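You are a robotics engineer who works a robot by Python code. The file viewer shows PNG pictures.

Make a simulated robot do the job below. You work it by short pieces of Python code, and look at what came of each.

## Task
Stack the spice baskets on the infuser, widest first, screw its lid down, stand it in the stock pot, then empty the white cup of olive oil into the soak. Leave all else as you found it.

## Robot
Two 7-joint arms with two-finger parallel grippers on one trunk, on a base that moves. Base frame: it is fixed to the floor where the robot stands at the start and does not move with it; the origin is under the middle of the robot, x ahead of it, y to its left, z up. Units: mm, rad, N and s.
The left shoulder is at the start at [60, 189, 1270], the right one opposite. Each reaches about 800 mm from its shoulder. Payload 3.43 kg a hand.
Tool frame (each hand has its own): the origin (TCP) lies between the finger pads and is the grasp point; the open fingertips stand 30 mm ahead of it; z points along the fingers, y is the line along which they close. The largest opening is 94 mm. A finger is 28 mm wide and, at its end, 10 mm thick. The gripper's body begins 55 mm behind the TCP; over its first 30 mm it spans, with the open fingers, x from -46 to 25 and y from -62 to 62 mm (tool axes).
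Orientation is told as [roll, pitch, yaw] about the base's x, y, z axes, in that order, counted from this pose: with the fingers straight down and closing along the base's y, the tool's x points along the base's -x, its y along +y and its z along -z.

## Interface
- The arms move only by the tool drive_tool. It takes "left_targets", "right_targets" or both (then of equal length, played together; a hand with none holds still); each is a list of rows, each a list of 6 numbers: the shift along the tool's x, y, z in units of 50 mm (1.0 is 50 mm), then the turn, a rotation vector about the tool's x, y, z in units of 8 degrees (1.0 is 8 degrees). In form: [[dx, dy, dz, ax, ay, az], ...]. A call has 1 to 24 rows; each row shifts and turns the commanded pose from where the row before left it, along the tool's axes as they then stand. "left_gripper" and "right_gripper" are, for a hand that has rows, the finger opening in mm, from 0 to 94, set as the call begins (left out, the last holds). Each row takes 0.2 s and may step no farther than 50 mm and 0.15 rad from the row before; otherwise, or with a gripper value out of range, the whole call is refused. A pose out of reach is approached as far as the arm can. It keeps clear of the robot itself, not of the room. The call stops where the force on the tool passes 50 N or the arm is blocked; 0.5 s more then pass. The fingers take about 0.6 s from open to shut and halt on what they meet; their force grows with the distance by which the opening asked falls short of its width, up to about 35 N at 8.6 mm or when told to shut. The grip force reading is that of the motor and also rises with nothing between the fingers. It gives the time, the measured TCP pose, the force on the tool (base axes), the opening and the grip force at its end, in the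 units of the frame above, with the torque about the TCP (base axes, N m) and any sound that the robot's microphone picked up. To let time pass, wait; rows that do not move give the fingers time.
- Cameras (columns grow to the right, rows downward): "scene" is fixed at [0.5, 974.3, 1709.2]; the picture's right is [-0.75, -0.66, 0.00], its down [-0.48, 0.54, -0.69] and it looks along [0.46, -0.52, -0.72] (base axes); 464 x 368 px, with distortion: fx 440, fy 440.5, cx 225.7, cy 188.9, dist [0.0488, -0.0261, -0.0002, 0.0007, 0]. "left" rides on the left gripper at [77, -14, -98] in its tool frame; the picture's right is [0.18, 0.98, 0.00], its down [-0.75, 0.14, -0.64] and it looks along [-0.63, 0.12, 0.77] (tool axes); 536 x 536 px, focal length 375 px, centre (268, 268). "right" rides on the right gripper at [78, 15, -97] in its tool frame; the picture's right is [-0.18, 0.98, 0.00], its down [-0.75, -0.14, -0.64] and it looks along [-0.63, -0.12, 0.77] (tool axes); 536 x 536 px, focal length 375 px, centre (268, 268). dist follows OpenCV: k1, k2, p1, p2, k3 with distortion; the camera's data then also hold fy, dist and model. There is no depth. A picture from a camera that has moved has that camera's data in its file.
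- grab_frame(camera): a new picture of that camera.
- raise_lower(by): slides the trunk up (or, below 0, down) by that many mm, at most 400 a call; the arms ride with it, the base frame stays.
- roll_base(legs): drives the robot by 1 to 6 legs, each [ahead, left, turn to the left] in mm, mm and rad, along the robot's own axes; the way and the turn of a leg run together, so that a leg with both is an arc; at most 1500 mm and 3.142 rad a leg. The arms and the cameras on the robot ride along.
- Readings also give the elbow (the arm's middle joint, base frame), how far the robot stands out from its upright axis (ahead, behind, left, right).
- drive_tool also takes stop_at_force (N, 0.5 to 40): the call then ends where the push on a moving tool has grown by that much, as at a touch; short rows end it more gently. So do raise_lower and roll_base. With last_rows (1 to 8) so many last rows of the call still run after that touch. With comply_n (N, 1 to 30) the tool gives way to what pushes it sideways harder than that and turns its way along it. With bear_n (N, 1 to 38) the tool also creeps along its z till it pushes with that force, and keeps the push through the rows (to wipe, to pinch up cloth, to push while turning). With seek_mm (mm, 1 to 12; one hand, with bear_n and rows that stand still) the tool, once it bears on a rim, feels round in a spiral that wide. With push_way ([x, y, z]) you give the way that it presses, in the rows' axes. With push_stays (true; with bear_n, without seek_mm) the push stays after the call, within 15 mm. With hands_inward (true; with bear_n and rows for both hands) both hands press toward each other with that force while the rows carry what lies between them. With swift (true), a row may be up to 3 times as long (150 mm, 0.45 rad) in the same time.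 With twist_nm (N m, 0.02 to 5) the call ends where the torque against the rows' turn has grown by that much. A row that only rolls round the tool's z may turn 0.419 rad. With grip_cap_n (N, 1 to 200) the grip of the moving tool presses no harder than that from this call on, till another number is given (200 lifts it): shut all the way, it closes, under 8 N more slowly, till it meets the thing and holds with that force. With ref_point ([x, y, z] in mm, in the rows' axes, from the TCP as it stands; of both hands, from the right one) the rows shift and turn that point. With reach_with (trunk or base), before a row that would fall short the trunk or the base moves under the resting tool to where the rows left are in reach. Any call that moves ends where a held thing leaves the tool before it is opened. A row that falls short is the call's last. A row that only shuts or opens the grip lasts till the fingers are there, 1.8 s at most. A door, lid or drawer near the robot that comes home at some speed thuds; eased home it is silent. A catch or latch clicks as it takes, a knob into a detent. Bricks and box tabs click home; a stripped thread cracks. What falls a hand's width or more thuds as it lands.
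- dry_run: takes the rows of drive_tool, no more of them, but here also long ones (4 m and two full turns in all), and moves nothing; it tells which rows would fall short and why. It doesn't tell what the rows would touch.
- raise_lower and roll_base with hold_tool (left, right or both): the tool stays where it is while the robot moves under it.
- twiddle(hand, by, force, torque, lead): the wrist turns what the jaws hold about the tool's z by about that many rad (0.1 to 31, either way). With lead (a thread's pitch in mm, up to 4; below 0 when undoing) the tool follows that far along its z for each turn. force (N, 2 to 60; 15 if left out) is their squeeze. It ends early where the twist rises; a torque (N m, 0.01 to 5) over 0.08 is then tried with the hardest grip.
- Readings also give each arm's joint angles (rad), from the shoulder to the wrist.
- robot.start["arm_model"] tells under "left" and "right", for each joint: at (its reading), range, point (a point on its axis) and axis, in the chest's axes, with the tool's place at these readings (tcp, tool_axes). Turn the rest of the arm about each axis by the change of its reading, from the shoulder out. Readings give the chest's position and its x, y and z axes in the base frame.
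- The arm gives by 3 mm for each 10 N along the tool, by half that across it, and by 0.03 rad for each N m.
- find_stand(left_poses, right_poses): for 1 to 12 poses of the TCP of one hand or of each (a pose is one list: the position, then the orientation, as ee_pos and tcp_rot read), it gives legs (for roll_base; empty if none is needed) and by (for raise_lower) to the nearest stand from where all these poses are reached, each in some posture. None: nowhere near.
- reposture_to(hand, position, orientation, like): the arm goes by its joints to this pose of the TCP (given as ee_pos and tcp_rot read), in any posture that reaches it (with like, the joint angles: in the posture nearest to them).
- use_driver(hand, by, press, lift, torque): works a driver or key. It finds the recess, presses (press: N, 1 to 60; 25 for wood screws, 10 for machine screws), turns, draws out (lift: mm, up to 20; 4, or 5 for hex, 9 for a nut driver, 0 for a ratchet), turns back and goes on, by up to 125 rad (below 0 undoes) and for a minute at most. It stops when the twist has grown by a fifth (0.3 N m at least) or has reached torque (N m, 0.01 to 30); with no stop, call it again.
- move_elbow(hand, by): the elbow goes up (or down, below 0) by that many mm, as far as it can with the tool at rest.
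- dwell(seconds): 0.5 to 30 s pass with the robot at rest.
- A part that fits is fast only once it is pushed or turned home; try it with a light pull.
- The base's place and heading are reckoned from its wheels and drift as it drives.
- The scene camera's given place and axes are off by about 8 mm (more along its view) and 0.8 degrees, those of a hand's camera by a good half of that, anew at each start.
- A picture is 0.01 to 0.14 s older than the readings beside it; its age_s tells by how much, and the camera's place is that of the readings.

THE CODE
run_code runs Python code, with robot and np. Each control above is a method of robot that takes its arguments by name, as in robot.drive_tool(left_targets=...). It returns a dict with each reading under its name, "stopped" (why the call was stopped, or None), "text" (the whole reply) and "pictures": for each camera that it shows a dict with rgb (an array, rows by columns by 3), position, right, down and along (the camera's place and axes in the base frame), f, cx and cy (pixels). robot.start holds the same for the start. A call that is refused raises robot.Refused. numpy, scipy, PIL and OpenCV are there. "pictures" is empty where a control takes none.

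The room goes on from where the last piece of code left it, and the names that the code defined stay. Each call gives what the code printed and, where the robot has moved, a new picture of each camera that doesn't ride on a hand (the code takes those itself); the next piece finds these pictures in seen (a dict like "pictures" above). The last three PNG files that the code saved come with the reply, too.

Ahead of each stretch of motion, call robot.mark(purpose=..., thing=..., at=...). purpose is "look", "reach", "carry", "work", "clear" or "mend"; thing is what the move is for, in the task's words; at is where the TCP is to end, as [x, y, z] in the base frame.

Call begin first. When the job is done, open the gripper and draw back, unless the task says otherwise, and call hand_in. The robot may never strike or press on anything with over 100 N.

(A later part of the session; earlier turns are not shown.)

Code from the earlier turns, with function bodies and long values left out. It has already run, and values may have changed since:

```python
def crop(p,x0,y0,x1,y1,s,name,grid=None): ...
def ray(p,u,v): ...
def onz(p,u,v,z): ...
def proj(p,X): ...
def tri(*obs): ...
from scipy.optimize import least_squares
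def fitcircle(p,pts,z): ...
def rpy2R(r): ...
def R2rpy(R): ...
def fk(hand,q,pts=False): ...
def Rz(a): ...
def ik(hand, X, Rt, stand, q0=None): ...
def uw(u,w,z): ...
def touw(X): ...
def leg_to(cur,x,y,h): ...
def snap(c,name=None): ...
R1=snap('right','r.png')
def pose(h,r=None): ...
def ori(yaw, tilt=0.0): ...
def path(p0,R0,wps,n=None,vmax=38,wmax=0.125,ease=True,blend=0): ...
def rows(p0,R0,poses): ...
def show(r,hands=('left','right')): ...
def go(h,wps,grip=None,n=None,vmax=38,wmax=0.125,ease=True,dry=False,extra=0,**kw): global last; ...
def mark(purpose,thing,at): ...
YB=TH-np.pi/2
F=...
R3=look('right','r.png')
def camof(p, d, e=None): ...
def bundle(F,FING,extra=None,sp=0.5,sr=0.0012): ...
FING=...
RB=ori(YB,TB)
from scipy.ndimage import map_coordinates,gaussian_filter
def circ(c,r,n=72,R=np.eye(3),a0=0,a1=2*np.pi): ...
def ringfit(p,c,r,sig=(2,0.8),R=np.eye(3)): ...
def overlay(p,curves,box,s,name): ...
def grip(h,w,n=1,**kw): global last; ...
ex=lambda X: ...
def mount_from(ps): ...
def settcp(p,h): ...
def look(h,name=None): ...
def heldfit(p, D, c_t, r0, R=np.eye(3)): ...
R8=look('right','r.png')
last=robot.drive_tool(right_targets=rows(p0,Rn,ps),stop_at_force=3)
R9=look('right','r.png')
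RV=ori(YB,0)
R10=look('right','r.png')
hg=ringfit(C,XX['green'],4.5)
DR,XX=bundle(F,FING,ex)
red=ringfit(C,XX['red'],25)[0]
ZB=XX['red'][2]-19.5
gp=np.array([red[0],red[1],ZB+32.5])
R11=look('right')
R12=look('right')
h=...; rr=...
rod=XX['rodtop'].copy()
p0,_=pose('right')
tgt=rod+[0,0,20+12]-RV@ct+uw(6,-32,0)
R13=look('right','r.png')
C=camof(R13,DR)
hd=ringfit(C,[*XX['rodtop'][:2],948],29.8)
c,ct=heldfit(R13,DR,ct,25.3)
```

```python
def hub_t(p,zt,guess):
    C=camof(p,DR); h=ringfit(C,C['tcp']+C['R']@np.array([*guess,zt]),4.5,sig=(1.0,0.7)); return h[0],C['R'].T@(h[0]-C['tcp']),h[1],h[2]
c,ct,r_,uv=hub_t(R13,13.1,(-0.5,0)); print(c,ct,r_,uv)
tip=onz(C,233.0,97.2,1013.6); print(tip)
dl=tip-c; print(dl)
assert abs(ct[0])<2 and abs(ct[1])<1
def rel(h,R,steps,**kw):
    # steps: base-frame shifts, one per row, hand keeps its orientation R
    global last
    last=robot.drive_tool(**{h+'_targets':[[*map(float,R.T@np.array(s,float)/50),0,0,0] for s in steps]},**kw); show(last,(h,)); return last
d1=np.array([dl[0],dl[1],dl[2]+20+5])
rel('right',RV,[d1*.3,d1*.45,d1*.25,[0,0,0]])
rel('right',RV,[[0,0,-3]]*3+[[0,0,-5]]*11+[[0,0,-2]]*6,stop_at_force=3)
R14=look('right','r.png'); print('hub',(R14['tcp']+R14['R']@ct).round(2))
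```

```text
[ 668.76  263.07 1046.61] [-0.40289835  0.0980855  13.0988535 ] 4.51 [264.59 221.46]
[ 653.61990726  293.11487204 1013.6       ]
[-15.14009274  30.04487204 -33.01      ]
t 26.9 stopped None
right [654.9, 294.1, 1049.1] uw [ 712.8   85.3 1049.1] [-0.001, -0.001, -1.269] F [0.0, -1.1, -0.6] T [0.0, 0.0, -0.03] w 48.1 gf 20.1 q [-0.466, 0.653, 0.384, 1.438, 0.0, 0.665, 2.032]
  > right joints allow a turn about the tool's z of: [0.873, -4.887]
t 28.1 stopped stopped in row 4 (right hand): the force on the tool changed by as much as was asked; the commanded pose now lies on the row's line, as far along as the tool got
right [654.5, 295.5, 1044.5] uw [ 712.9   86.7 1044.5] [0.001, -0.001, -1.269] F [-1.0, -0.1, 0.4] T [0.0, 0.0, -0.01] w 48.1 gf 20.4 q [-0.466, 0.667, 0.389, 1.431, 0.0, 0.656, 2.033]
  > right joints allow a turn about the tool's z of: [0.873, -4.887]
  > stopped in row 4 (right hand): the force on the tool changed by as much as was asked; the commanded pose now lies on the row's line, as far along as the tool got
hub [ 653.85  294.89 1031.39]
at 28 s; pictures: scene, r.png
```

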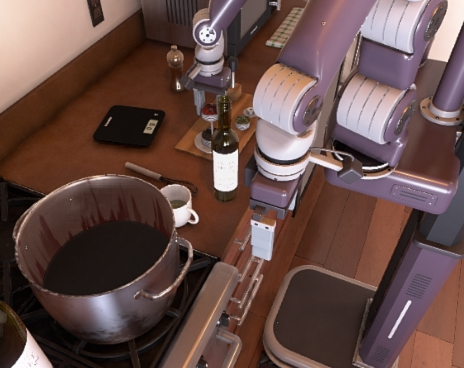

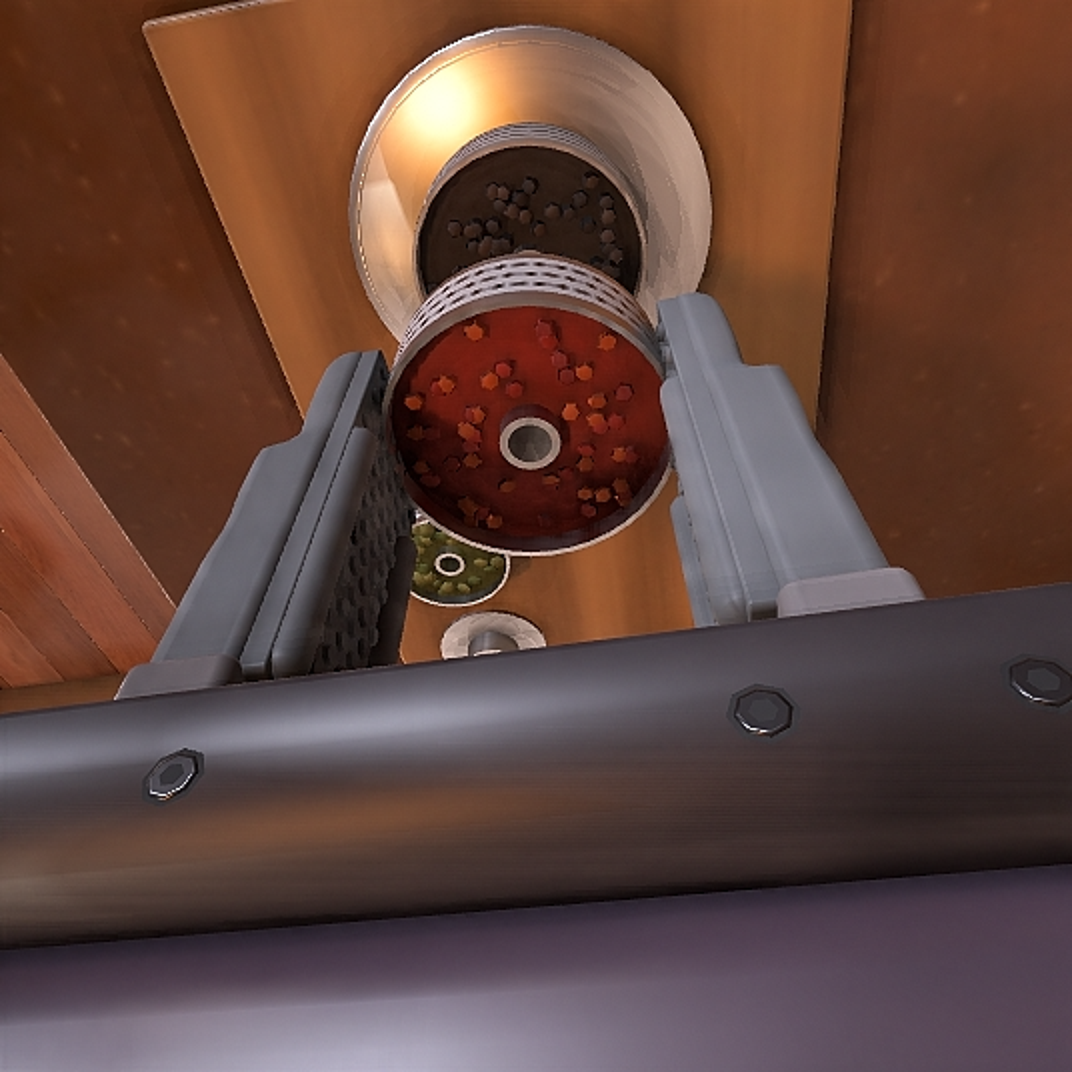

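```python
def edgefit(p,c,r,sign=1,arc=(0,2*np.pi),span=2.0,fixr=False,R=np.eye(3),n=90,chan=None):
    # fit a circle to the strongest radial step (sign=+1: bright inside)
    g=p['rgb'].astype(float); g=g[...,2] if chan is None else chan(g); G=gaussian_filter(g,0.6)
    c=np.array(c,float)
    for it in range(2):
        A=np.linspace(*arc,n,endpoint=False); ts=np.linspace(-span,span,41); Q=[]
        for a in A:
            e=R@np.array([np.cos(a),np.sin(a),0]); uv=proj(p,c+np.outer(r+ts,e))
            if uv.min()<1 or uv.max()>534: continue
            pr=map_coordinates(G,[uv[:,1],uv[:,0]],order=1); dv=-sign*np.gradient(pr); i=dv.argmax()
            if 0<i<40: Q.append([(r+ts[i])*np.cos(a),(r+ts[i])*np.sin(a)])
        Q=np.array(Q)
        s=least_squares(lambda x:np.linalg.norm(Q-x[:2],axis=1)-(r if fixr else x[2]),[0,0,r],loss='cauchy',f_scale=0.15)
        c=c+R@[s.x[0],s.x[1],0]; r=r if fixr else s.x[2]
    return c.round(2),round(r,2),len(Q),round(float(np.median(np.abs(s.fun))),2)
for n_,p,arc in [('R1',R1,(0,2*np.pi)),('R8',R8,(-0.6,4.2)),('R9',R9,(-0.3,4.0)),('R13',R13,(0,2*np.pi)),('R14',R14,(-0.6,4.2))]:
    C=camof(p,DR); print(n_,edgefit(C,[653.6,293.1,927.0],50.3,arc=arc,span=3))
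C=camof(R14,DR)
print(ringfit(C,XX['green'],4.5),XX['green'])
e=edgefit(C,[653.6,293.1,948],29.2,sign=-1,arc=(0,3.8),span=1.5); print('dark inner',e)
e13=edgefit(camof(R13,DR),[653.6,293.1,948],29.2,sign=-1,span=1.5); print('dark inner R13',e13)
print(hub_t(R14,13.1,(-0.5,0)))
overlay(C,[circ(e[0],e[1]),circ([653.6,293.1,927.0],50.3),circ([653.6,293.1,923.0],50.3)],(165,0,365,200),5,'r2.png')
```

```text
R1 (array([653.63, 293.2 , 927.  ]), np.float64(50.4), 90, 0.19)
R8 (array([653.83, 292.82, 927.  ]), np.float64(50.3), 58, 0.12)
R9 (array([653.17, 293.94, 927.  ]), np.float64(50.38), 88, 0.02)
R13 (array([653.91, 293.34, 927.  ]), np.float64(50.6), 56, 0.13)
R14 (array([653.14, 294.63, 927.  ]), np.float64(50.27), 87, 0.1)
(array([637.  , 184.83, 943.28]), np.float64(4.48), array([224.32, 281.71])) [637.37509582 183.96136701 943.27724993]
dark inner (array([653.17, 294.33, 948.  ]), np.float64(29.23), 89, 0.07)
dark inner R13 (array([653.77, 293.33, 948.  ]), np.float64(29.5), 69, 0.06)
(array([ 653.89,  294.91, 1031.39]), array([-0.39968186,  0.14339554, 13.10077206]), np.float64(4.54), array([264.73, 221.42]))
at 28 s; pictures: r2.png
```

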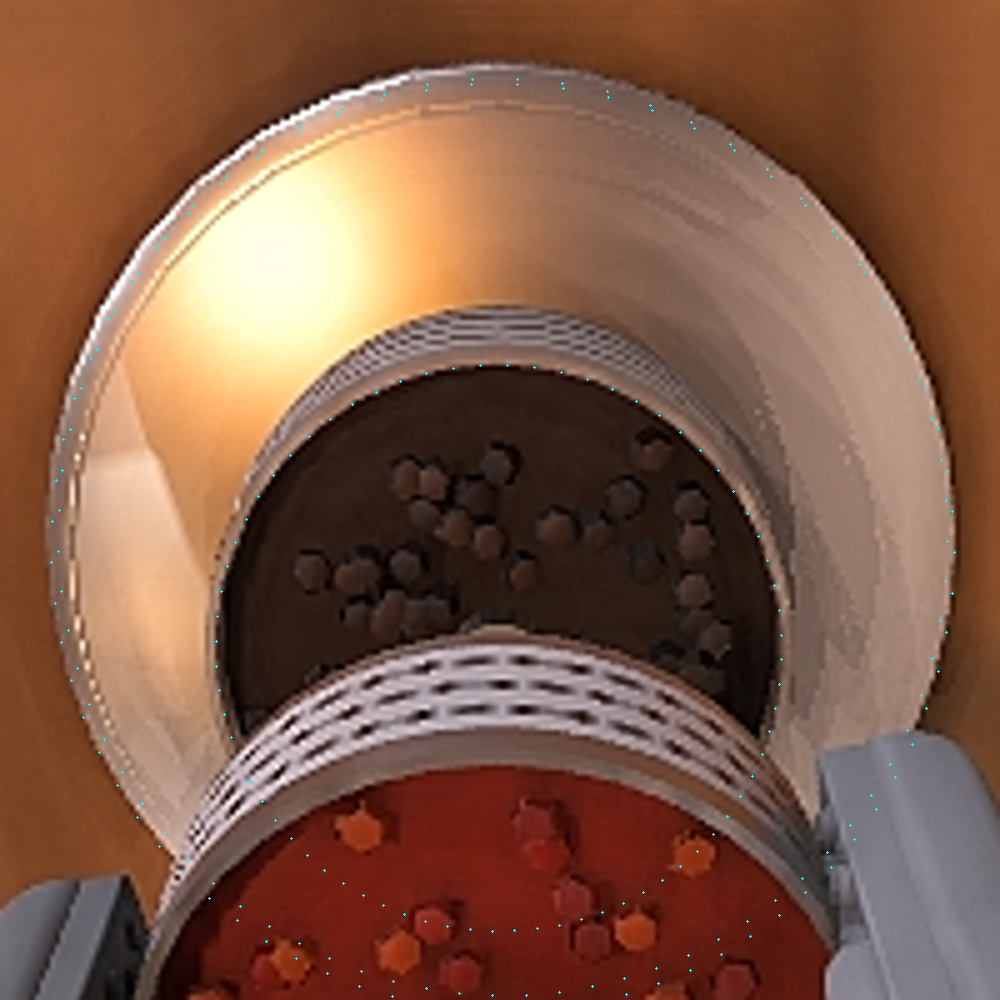

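```python
rel('right',RV,[[-0.9,-0.8,0],[0,0,-1.5],[0,0,-3]]+[[0,0,-5]]*11+[[0,0,-2]]*5,stop_at_force=4)
R15=look('right','r.png'); print('hub',(R15['tcp']+R15['R']@ct).round(2))
```

```text
t 32.2 stopped stopped in row 18 (right hand): the force on the tool changed by as much as was asked; the commanded pose now lies on the row's line, as far along as the tool got
right [653.7, 292.8, 981.2] uw [711.3  84.4 981.2] [0.001, -0.001, -1.269] F [0.5, 0.3, 0.0] T [0.01, -0.02, 0.03] w 48.1 gf 20.7 q [-0.466, 0.794, 0.433, 1.372, 0.002, 0.539, 2.032]
  > right joints allow a turn about the tool's z of: [0.873, -4.887]
  > stopped in row 18 (right hand): the force on the tool changed by as much as was asked; the commanded pose now lies on the row's line, as far along as the tool got
hub [653.1  292.87 969.29]
at 32 s; pictures: scene, r.png
```

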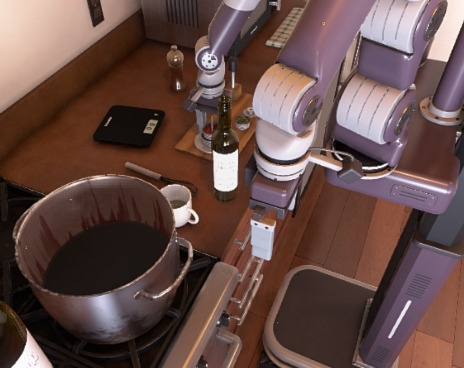

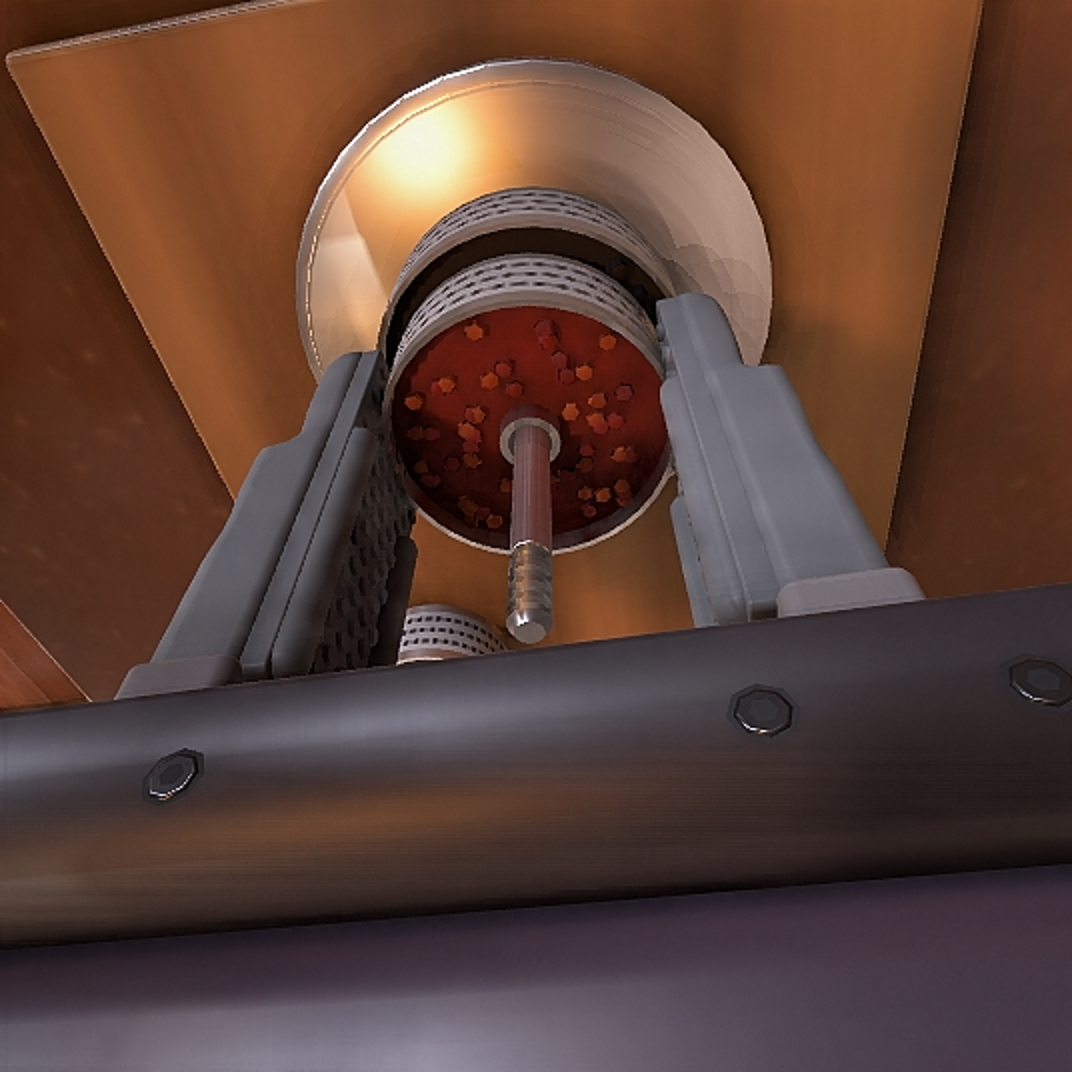

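```python
crop(R15,240,255,290,330,16,'r2.png',5)
C=camof(R15,DR)
for z in range(990,1016,2): print(z,proj(C,np.array([653.1,292.9,z])+uw(0,3,0)).round(1),proj(C,np.array([653.1,292.9,z])).round(1))
p0,Rn=pose('right')
mark('clear','middle spice basket',p0+[0,0,30])
grip('right',62)
g=XX['green'].copy(); gp=np.array([g[0],g[1]+0.5,956.0])
mark('reach','narrowest spice basket',gp)
go('right',[(p0+[0,0,26],RV),(p0+uw(-6,-42,30),RV),(gp+[0,0,30],RV)],vmax=28)
R16=look('right','r.png')
C=camof(R16,DR); h=ringfit(C,g,4.5,sig=(1.5,.7)); rr=ringfit(C,h[0],20.4,sig=(1,.7)); print(h,rr)
```

```text
990 [262.3 250.8] [264.2 258.5]
992 [262.2 254.9] [264.1 262.6]
994 [262.2 259.1] [264.1 266.9]
996 [262.1 263.4] [264.  271.3]
998 [262.  267.9] [264.  275.7]
1000 [261.9 272.5] [263.9 280.4]
1002 [261.8 277.2] [263.9 285.1]
1004 [261.7 282.1] [263.8 290. ]
1006 [261.7 287.1] [263.8 295.1]
1008 [261.6 292.3] [263.7 300.3]
1010 [261.5 297.6] [263.7 305.7]
1012 [261.4 303.2] [263.6 311.2]
1014 [261.3 308.9] [263.5 316.9]
t 32.7 stopped None
right [653.5, 293.3, 981.4] uw [711.2  84.9 981.4] [-0.001, -0.003, -1.269] F [0.0, 0.6, -0.3] T [0.01, 0.01, 0.0] w 61.9 gf 0.1 q [-0.468, 0.796, 0.431, 1.37, 0.0, 0.543, 2.035]
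  > right joints allow a turn about the tool's z of: [0.873, -4.887]
t 34.5 stopped None
right [636.2, 183.1, 985.8] uw [661.9 -15.1 985.8] [0.006, 0.004, -1.267] F [0.2, -0.6, -0.6] T [0.0, -0.01, -0.02] w 61.9 gf 0.1 q [-0.279, 0.56, 0.588, 1.677, 0.005, 0.307, 1.84]
  > right joints allow a turn about the tool's z of: [1.047, -4.712]
(array([637.62, 184.05, 943.28]), np.float64(4.56), array([268.71, 178.74])) (array([637.56, 184.17, 943.28]), np.float64(20.68), array([268.57, 178.47]))
at 35 s; pictures: scene, r2.png, r.png
```

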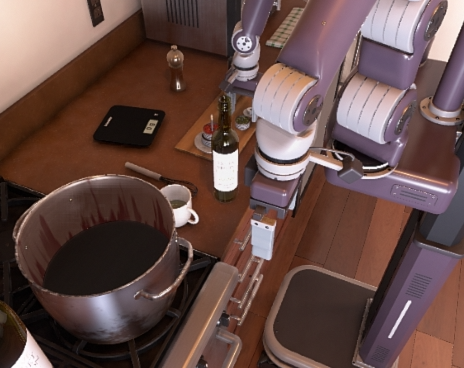

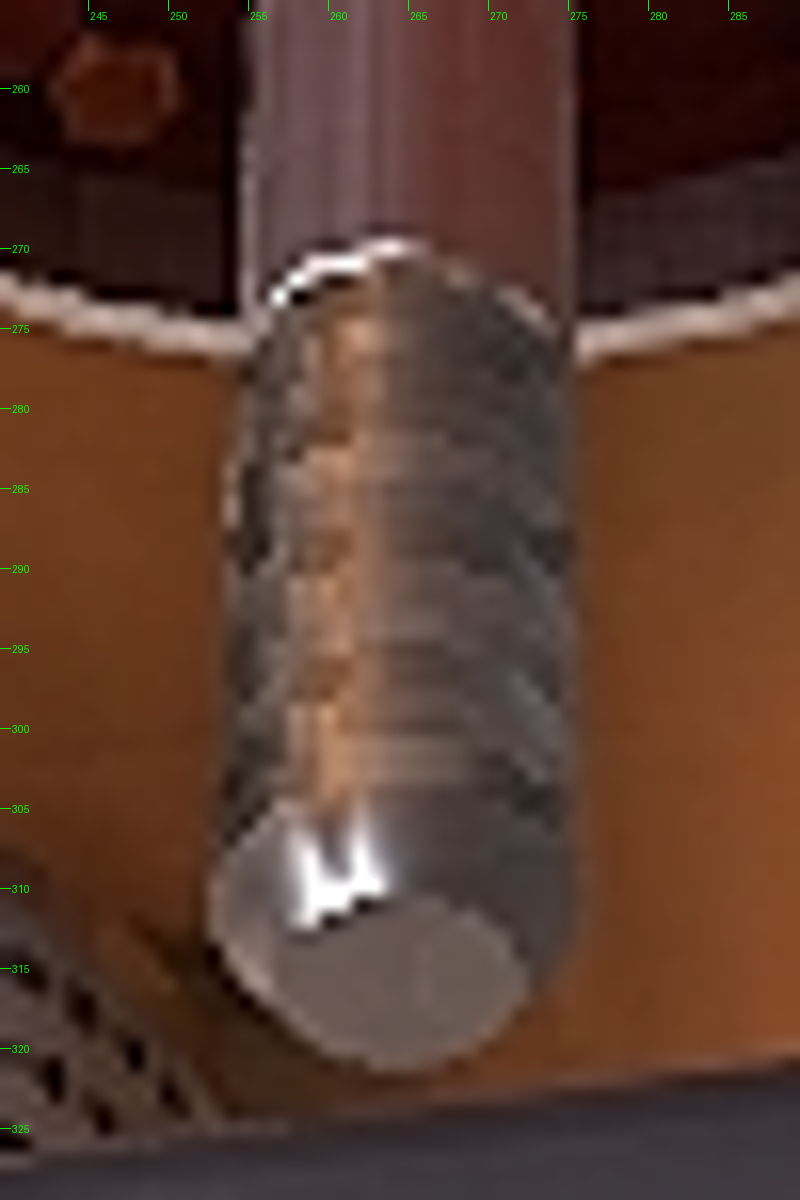

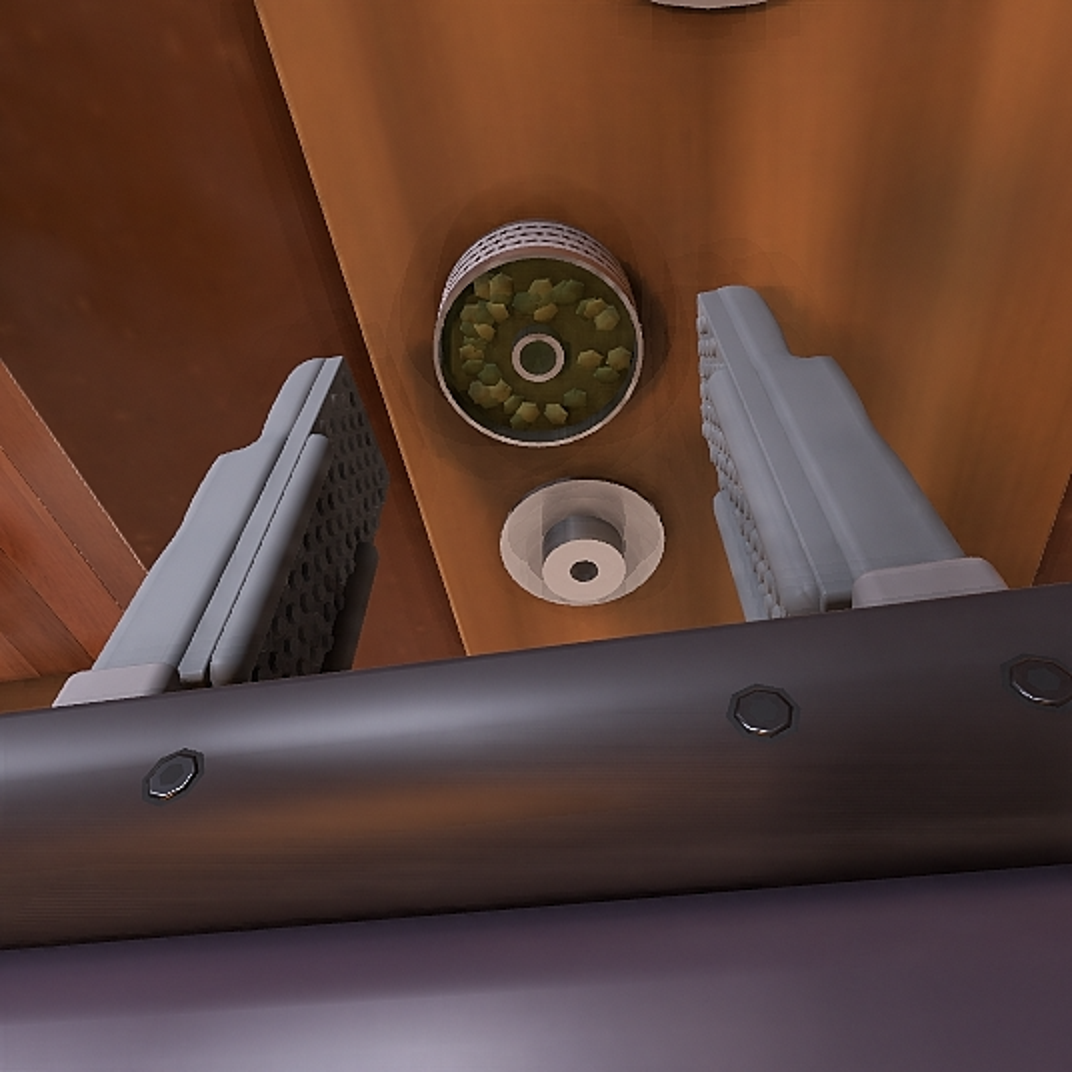

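```python
crop(R16,240,230,342,310,12,'r2.png',5)
C=camof(R16,DR)
lid=XX['lid']
print(proj(C,lid))
for p in (R3,R13,R16):
    C=camof(p,DR)
    print('hole',edgefit(C,lid,3.3,sign=-1,span=1.5,n=36),'knob',edgefit(C,lid,11.3,sign=1,span=1.5,n=36),'flange',edgefit(C,[*lid[:2],925],22.7,sign=1,span=2.5,n=60))
```

```text
[290.44099126 285.57960199]
hole (array([656.61, 121.48, 936.63]), np.float64(3.67), 36, 0.12) knob (array([656.7 , 121.45, 936.63]), np.float64(11.04), 36, 0.07) flange (array([656.4, 120.5, 925. ]), np.float64(22.71), 60, 0.1)
hole (array([658.01, 120.3 , 936.63]), np.float64(3.66), 36, 0.13) knob (array([658.04, 120.26, 936.63]), np.float64(11.06), 34, 0.16) flange (array([658.13, 118.79, 925.  ]), np.float64(22.83), 55, 0.23)
hole (array([657.47, 121.72, 936.63]), np.float64(3.71), 36, 0.07) knob (array([657.43, 121.65, 936.63]), np.float64(11.01), 33, 0.07) flange (array([657.77, 120.29, 925.  ]), np.float64(22.78), 60, 0.1)
at 35 s; pictures: r2.png
```

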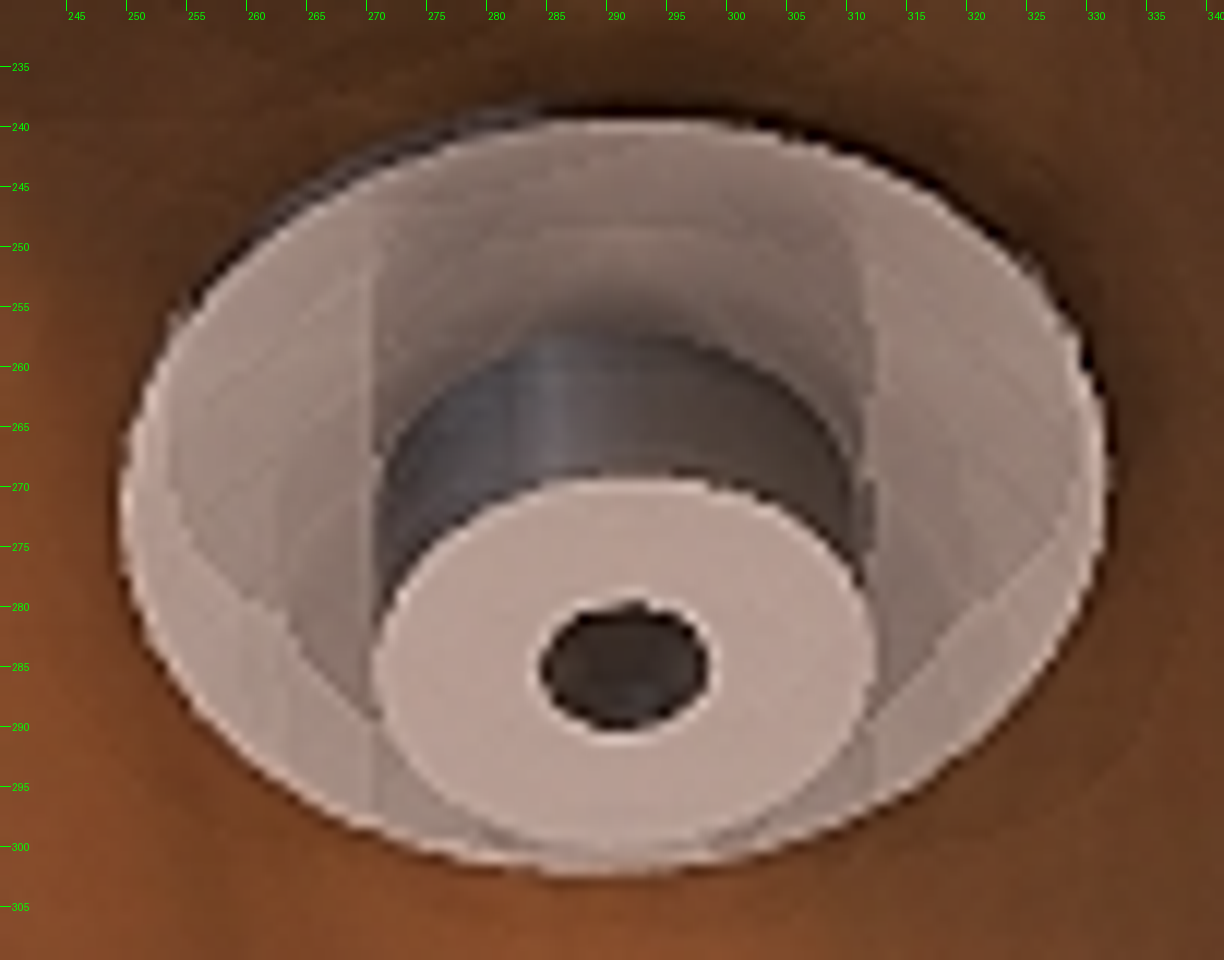

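```python
gp=np.array([637.5,184.2,956.0])
go('right',[(gp,RV)],vmax=16)
R17=look('right')
grip('right',0,grip_cap_n=20)
R18=look('right')
for p in (R17,R18):
    C=camof(p,DR); h=ringfit(C,XX['green'],4.5,sig=(1.5,.7)); print(h,edgefit(C,h[0],20.2,sign=-1,span=1.5),(C['R'].T@(h[0]-C['tcp'])).round(2))
ct=C['R'].T@(h[0]-C['tcp'])
p0,_=pose('right')
mark('carry','narrowest spice basket',np.array([*rod[:2],988])-RV@ct)
tgt=rod+[0,0,20+8]-RV@ct+uw(-6,-26,0)
go('right',[(p0+[0,0,30],RV),(p0+uw(12,18,85),RV),(tgt,RV)],vmax=28,extra=1)
R19=look('right','r.png')
crop(R19,240,80,320,150,12,'r2.png',5)
print(proj(camof(R19,DR),[653.4,293,1013.6]))
```

```text
t 35.6 stopped None
right [638.9, 184.9, 954.8] uw [665.  -14.2 954.8] [0.002, 0.002, -1.265] F [0.6, 0.3, 0.1] T [-0.02, 0.02, 0.02] w 61.9 gf 0.1 q [-0.281, 0.654, 0.604, 1.613, -0.002, 0.271, 1.843]
  > right joints allow a turn about the tool's z of: [1.047, -4.712]
t 37.0 stopped None
right [640.0, 183.3, 955.7] uw [665.5 -16.  955.7] [-0.005, 0.004, -1.265] F [0.3, -1.6, 1.5] T [0.0, 0.01, 0.03] w 39.3 gf 17.3 q [-0.278, 0.658, 0.599, 1.607, 0.016, 0.281, 1.826]
  > right joints allow a turn about the tool's z of: [1.047, -4.712]
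(array([637.24, 184.1 , 943.28]), np.float64(4.6), array([261.82, 223.08])) (array([637.25, 184.1 , 943.28]), np.float64(20.29), 90, 0.07) [-0.55 -0.9  12.55]
(array([638.64, 185.8 , 943.28]), np.float64(4.56), array([263.92, 221.56])) (array([638.72, 185.79, 943.28]), np.float64(20.08), 82, 0.07) [ 0.64  0.07 11.42]
t 38.9 stopped None
right [652.0, 265.3, 1053.7] uw [ 701.5   58.7 1053.7] [0.005, -0.003, -1.266] F [-0.3, -0.1, -0.6] T [-0.01, 0.02, 0.02] w 39.3 gf 17.0 q [-0.424, 0.574, 0.428, 1.518, -0.009, 0.616, 1.995]
  > right joints allow a turn about the tool's z of: [0.873, -4.887]
[276.09832131 112.69588623]
at 39 s; pictures: scene, r.png, r2.png
```

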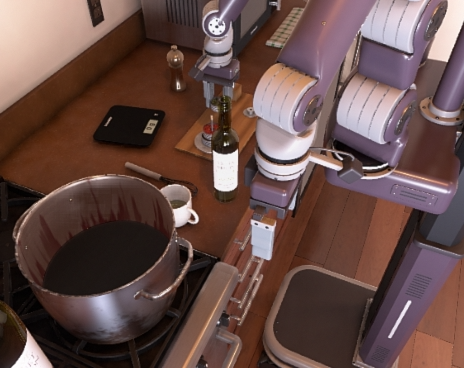

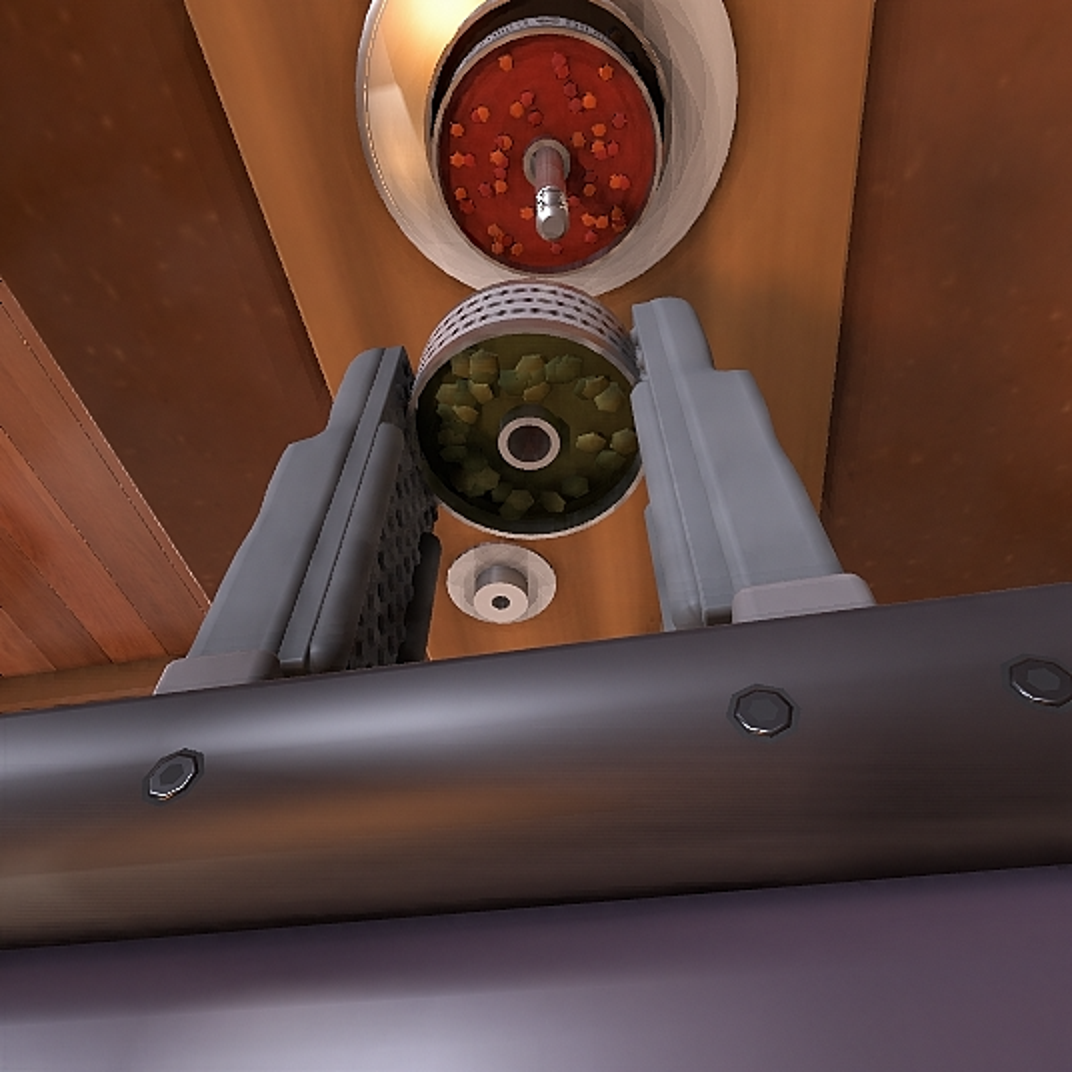

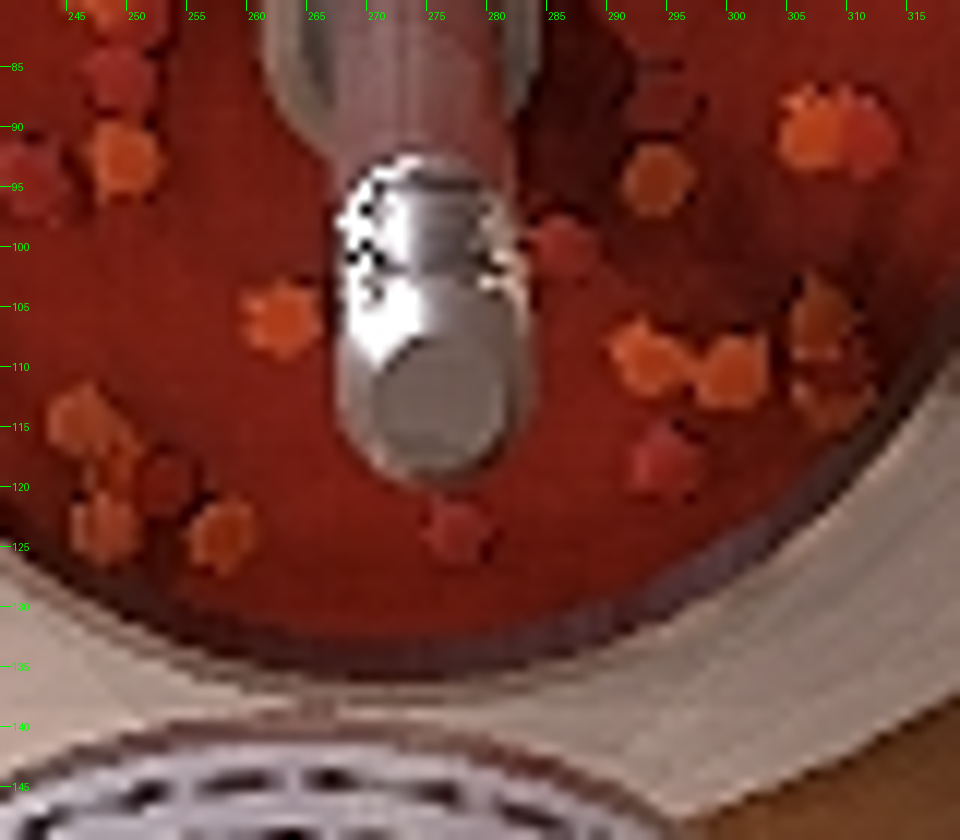

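```python
c,ct,r_,uv=hub_t(R19,12.3,(0,0)); print(c,ct,r_,uv)
C=camof(R19,DR); tip=onz(C,275.9,112.8,1013.6); print(tip)
def refs(p):
    C=camof(p,DR)
    f=edgefit(C,[653.5,293.2,927.0],50.35,span=3,fixr=True)
    r=edgefit(C,[653.5,293.2,968.5],24.7,sign=-1,span=2,arc=(-0.2,3.9))
    return f,r
f19,r19=refs(R19); print(f19,r19)
dl=tip-c; d1=np.array([dl[0],dl[1],dl[2]+20+4]); print(d1)
rel('right',RV,[d1*.3,d1*.45,d1*.25,[0,0,0]])
R20=look('right','r.png'); f,r=refs(R20); c=hub_t(R20,12.3,(0,0))[0]
print(f,r,c); print('need',(tip+f[0]-f19[0]-c).round(2),(tip+r[0]-r19[0]-c).round(2))
```

```text
[ 652.4   265.29 1042.12] [ 0.10852776 -0.04397601 12.29701137] 4.59 [263.9  221.53]
[ 653.33484848  292.95571773 1013.6       ]
(array([653.49, 293.  , 927.  ]), 50.35, 57, 0.14) (array([653.07, 292.16, 968.5 ]), np.float64(24.66), 89, 0.05)
[ 0.93484848 27.66571773 -4.52      ]
t 40.0 stopped None
right [654.9, 293.3, 1049.6] uw [ 712.6   84.5 1049.6] [0.005, -0.003, -1.266] F [0.3, -0.5, -0.4] T [0.0, 0.01, 0.02] w 39.3 gf 17.1 q [-0.466, 0.642, 0.398, 1.438, -0.009, 0.656, 2.037]
  > right joints allow a turn about the tool's z of: [0.873, -4.887]
(array([654.24, 292.44, 927.  ]), 50.35, 80, 0.2) (array([653.88, 291.28, 968.5 ]), np.float64(24.83), 89, 0.07) [ 654.71  291.88 1038.29]
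need [ -0.63   0.52 -24.69] [ -0.57   0.2  -24.69]
at 40 s; pictures: scene, r.png
```

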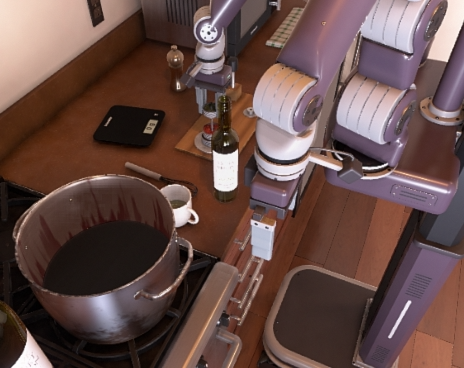

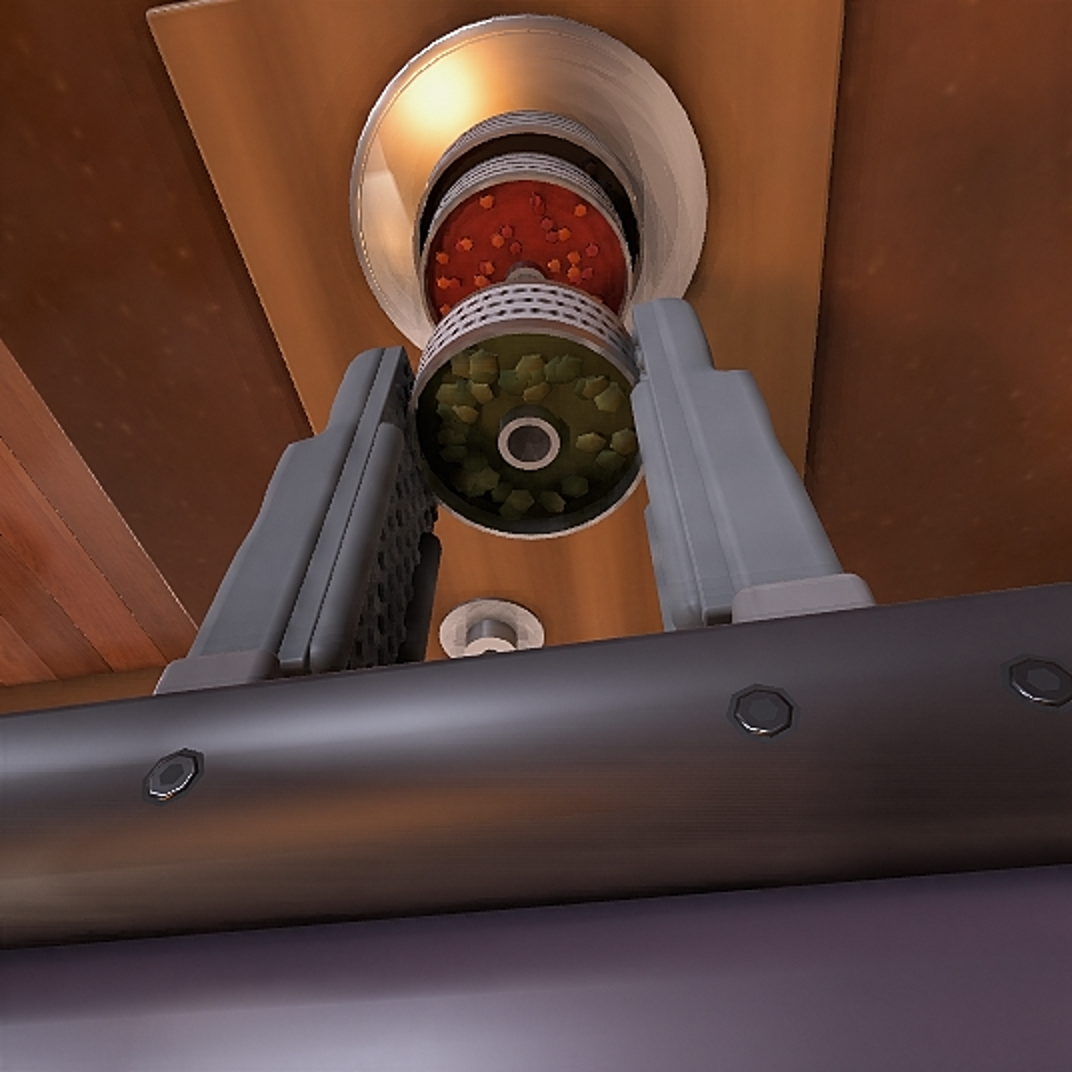

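```python
rel('right',RV,[[-0.6,0.2,-2],[0,0,-3],[0,0,-3]]+[[0,0,-5]]*7+[[0,0,-2]]*6,stop_at_force=4)
R21=look('right','r.png'); print('hub',(R21['tcp']+R21['R']@ct).round(2))
```

```text
t 41.9 stopped stopped in row 7 (right hand): the force on the tool changed by as much as was asked; the commanded pose now lies on the row's line, as far along as the tool got
right [655.4, 294.6, 1029.3] uw [ 713.4   85.6 1029.3] [0.005, -0.003, -1.266] F [-0.6, -0.2, -0.5] T [0.01, 0.0, -0.01] w 39.3 gf 16.6 q [-0.468, 0.688, 0.41, 1.414, -0.009, 0.625, 2.039]
  > right joints allow a turn about the tool's z of: [0.873, -4.887]
  > stopped in row 7 (right hand): the force on the tool changed by as much as was asked; the commanded pose now lies on the row's line, as far along as the tool got
hub [ 655.86  294.5  1018.23]
at 42 s; pictures: scene, r.png
```

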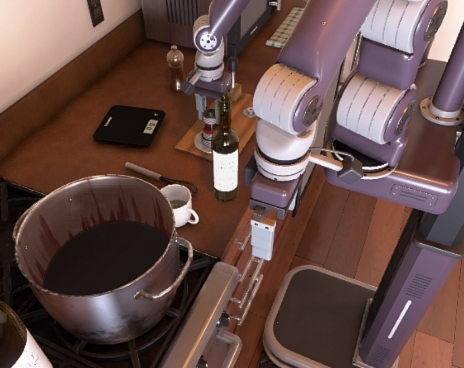

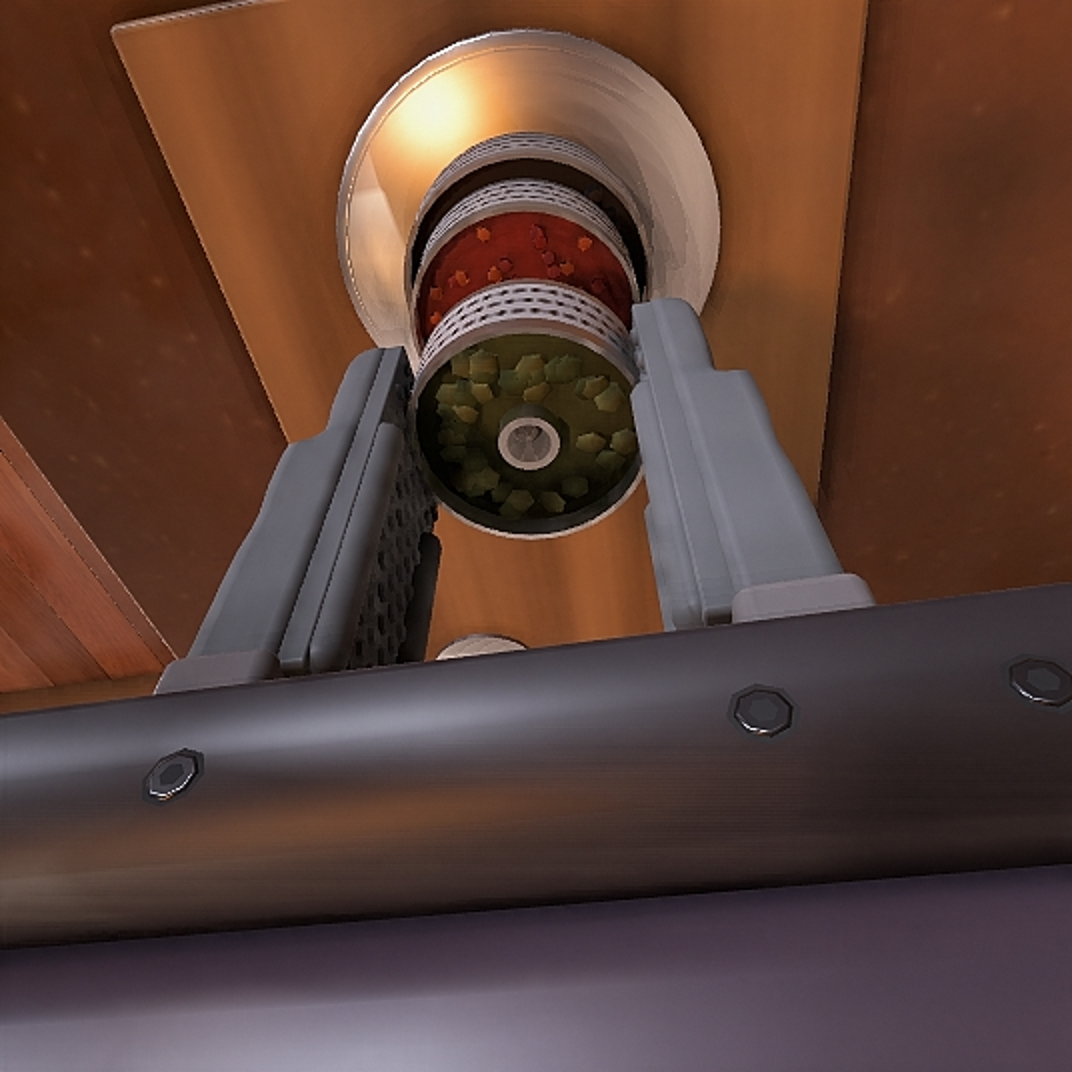

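```python
f,r=refs(R21); c=hub_t(R21,12.3,(0,0))[0]
print(f,r,c); print('need',(tip+f[0]-f19[0]-c).round(2),(tip+r[0]-r19[0]-c).round(2))
for p in (R8,R14,R15): print(refs(p)[0])
print(hub_t(R15,13.1,(0,0))[0],hub_t(R14,13.1,(0,0))[0])
crop(R21,240,195,290,245,16,'r2.png',5)
```

```text
(array([655.53, 294.32, 927.  ]), 50.35, 88, 0.11) (array([655.13, 293.43, 968.5 ]), np.float64(24.67), 88, 0.08) [ 655.89  294.47 1018.22]
need [-0.52 -0.19 -4.62] [-0.5  -0.24 -4.62]
(array([653.79, 292.77, 927.  ]), 50.35, 58, 0.13)
(array([653.18, 294.57, 927.  ]), 50.35, 85, 0.14)
(array([653.53, 293.82, 927.  ]), 50.35, 85, 0.15)
[653.12 292.83 969.29] [ 653.89  294.91 1031.39]
at 42 s; pictures: r2.png
```

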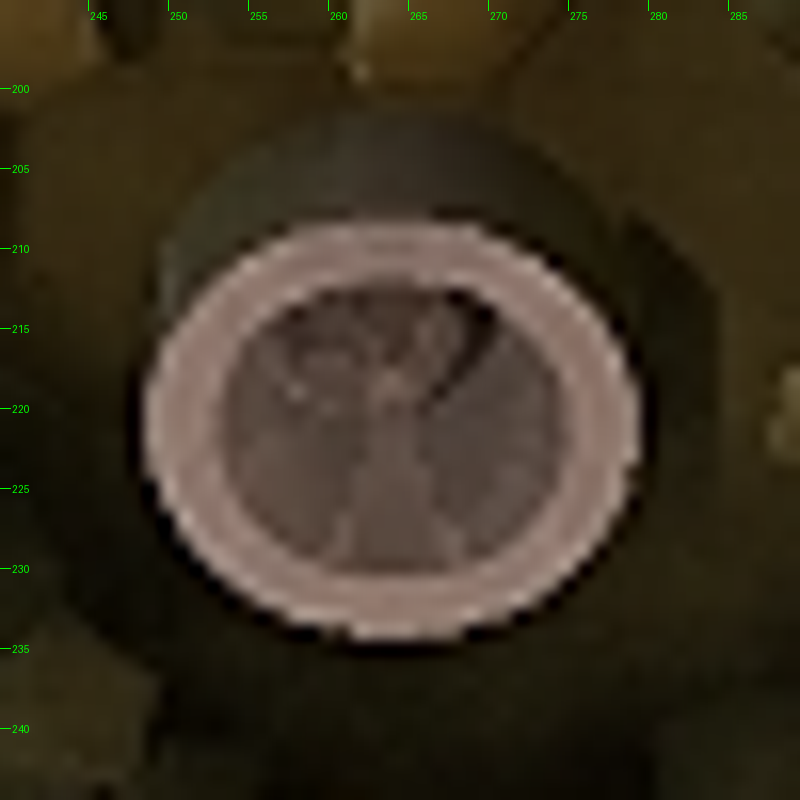

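```python
rel('right',RV,[[-0.6,-0.3,0],[0,0,-2],[0,0,-3]]+[[0,0,-5]]*4+[[0,0,-2]]*5,stop_at_force=4)
R22=look('right','r.png'); print('hub',(R22['tcp']+R22['R']@ct).round(2))
```

```text
t 44.6 stopped stopped in row 11 (right hand): the force on the tool changed by as much as was asked; the commanded pose now lies on the row's line, as far along as the tool got
right [655.6, 294.4, 1002.0] uw [ 713.6   85.4 1002. ] [0.005, -0.003, -1.266] F [-0.2, -0.3, 0.2] T [-0.02, -0.02, 0.04] w 39.3 gf 16.9 q [-0.468, 0.749, 0.429, 1.384, -0.009, 0.574, 2.039]
  > right joints allow a turn about the tool's z of: [0.873, -4.887]
  > stopped in row 11 (right hand): the force on the tool changed by as much as was asked; the commanded pose now lies on the row's line, as far along as the tool got
hub [654.11 294.38 990.12]
at 45 s; pictures: scene, r.png
```

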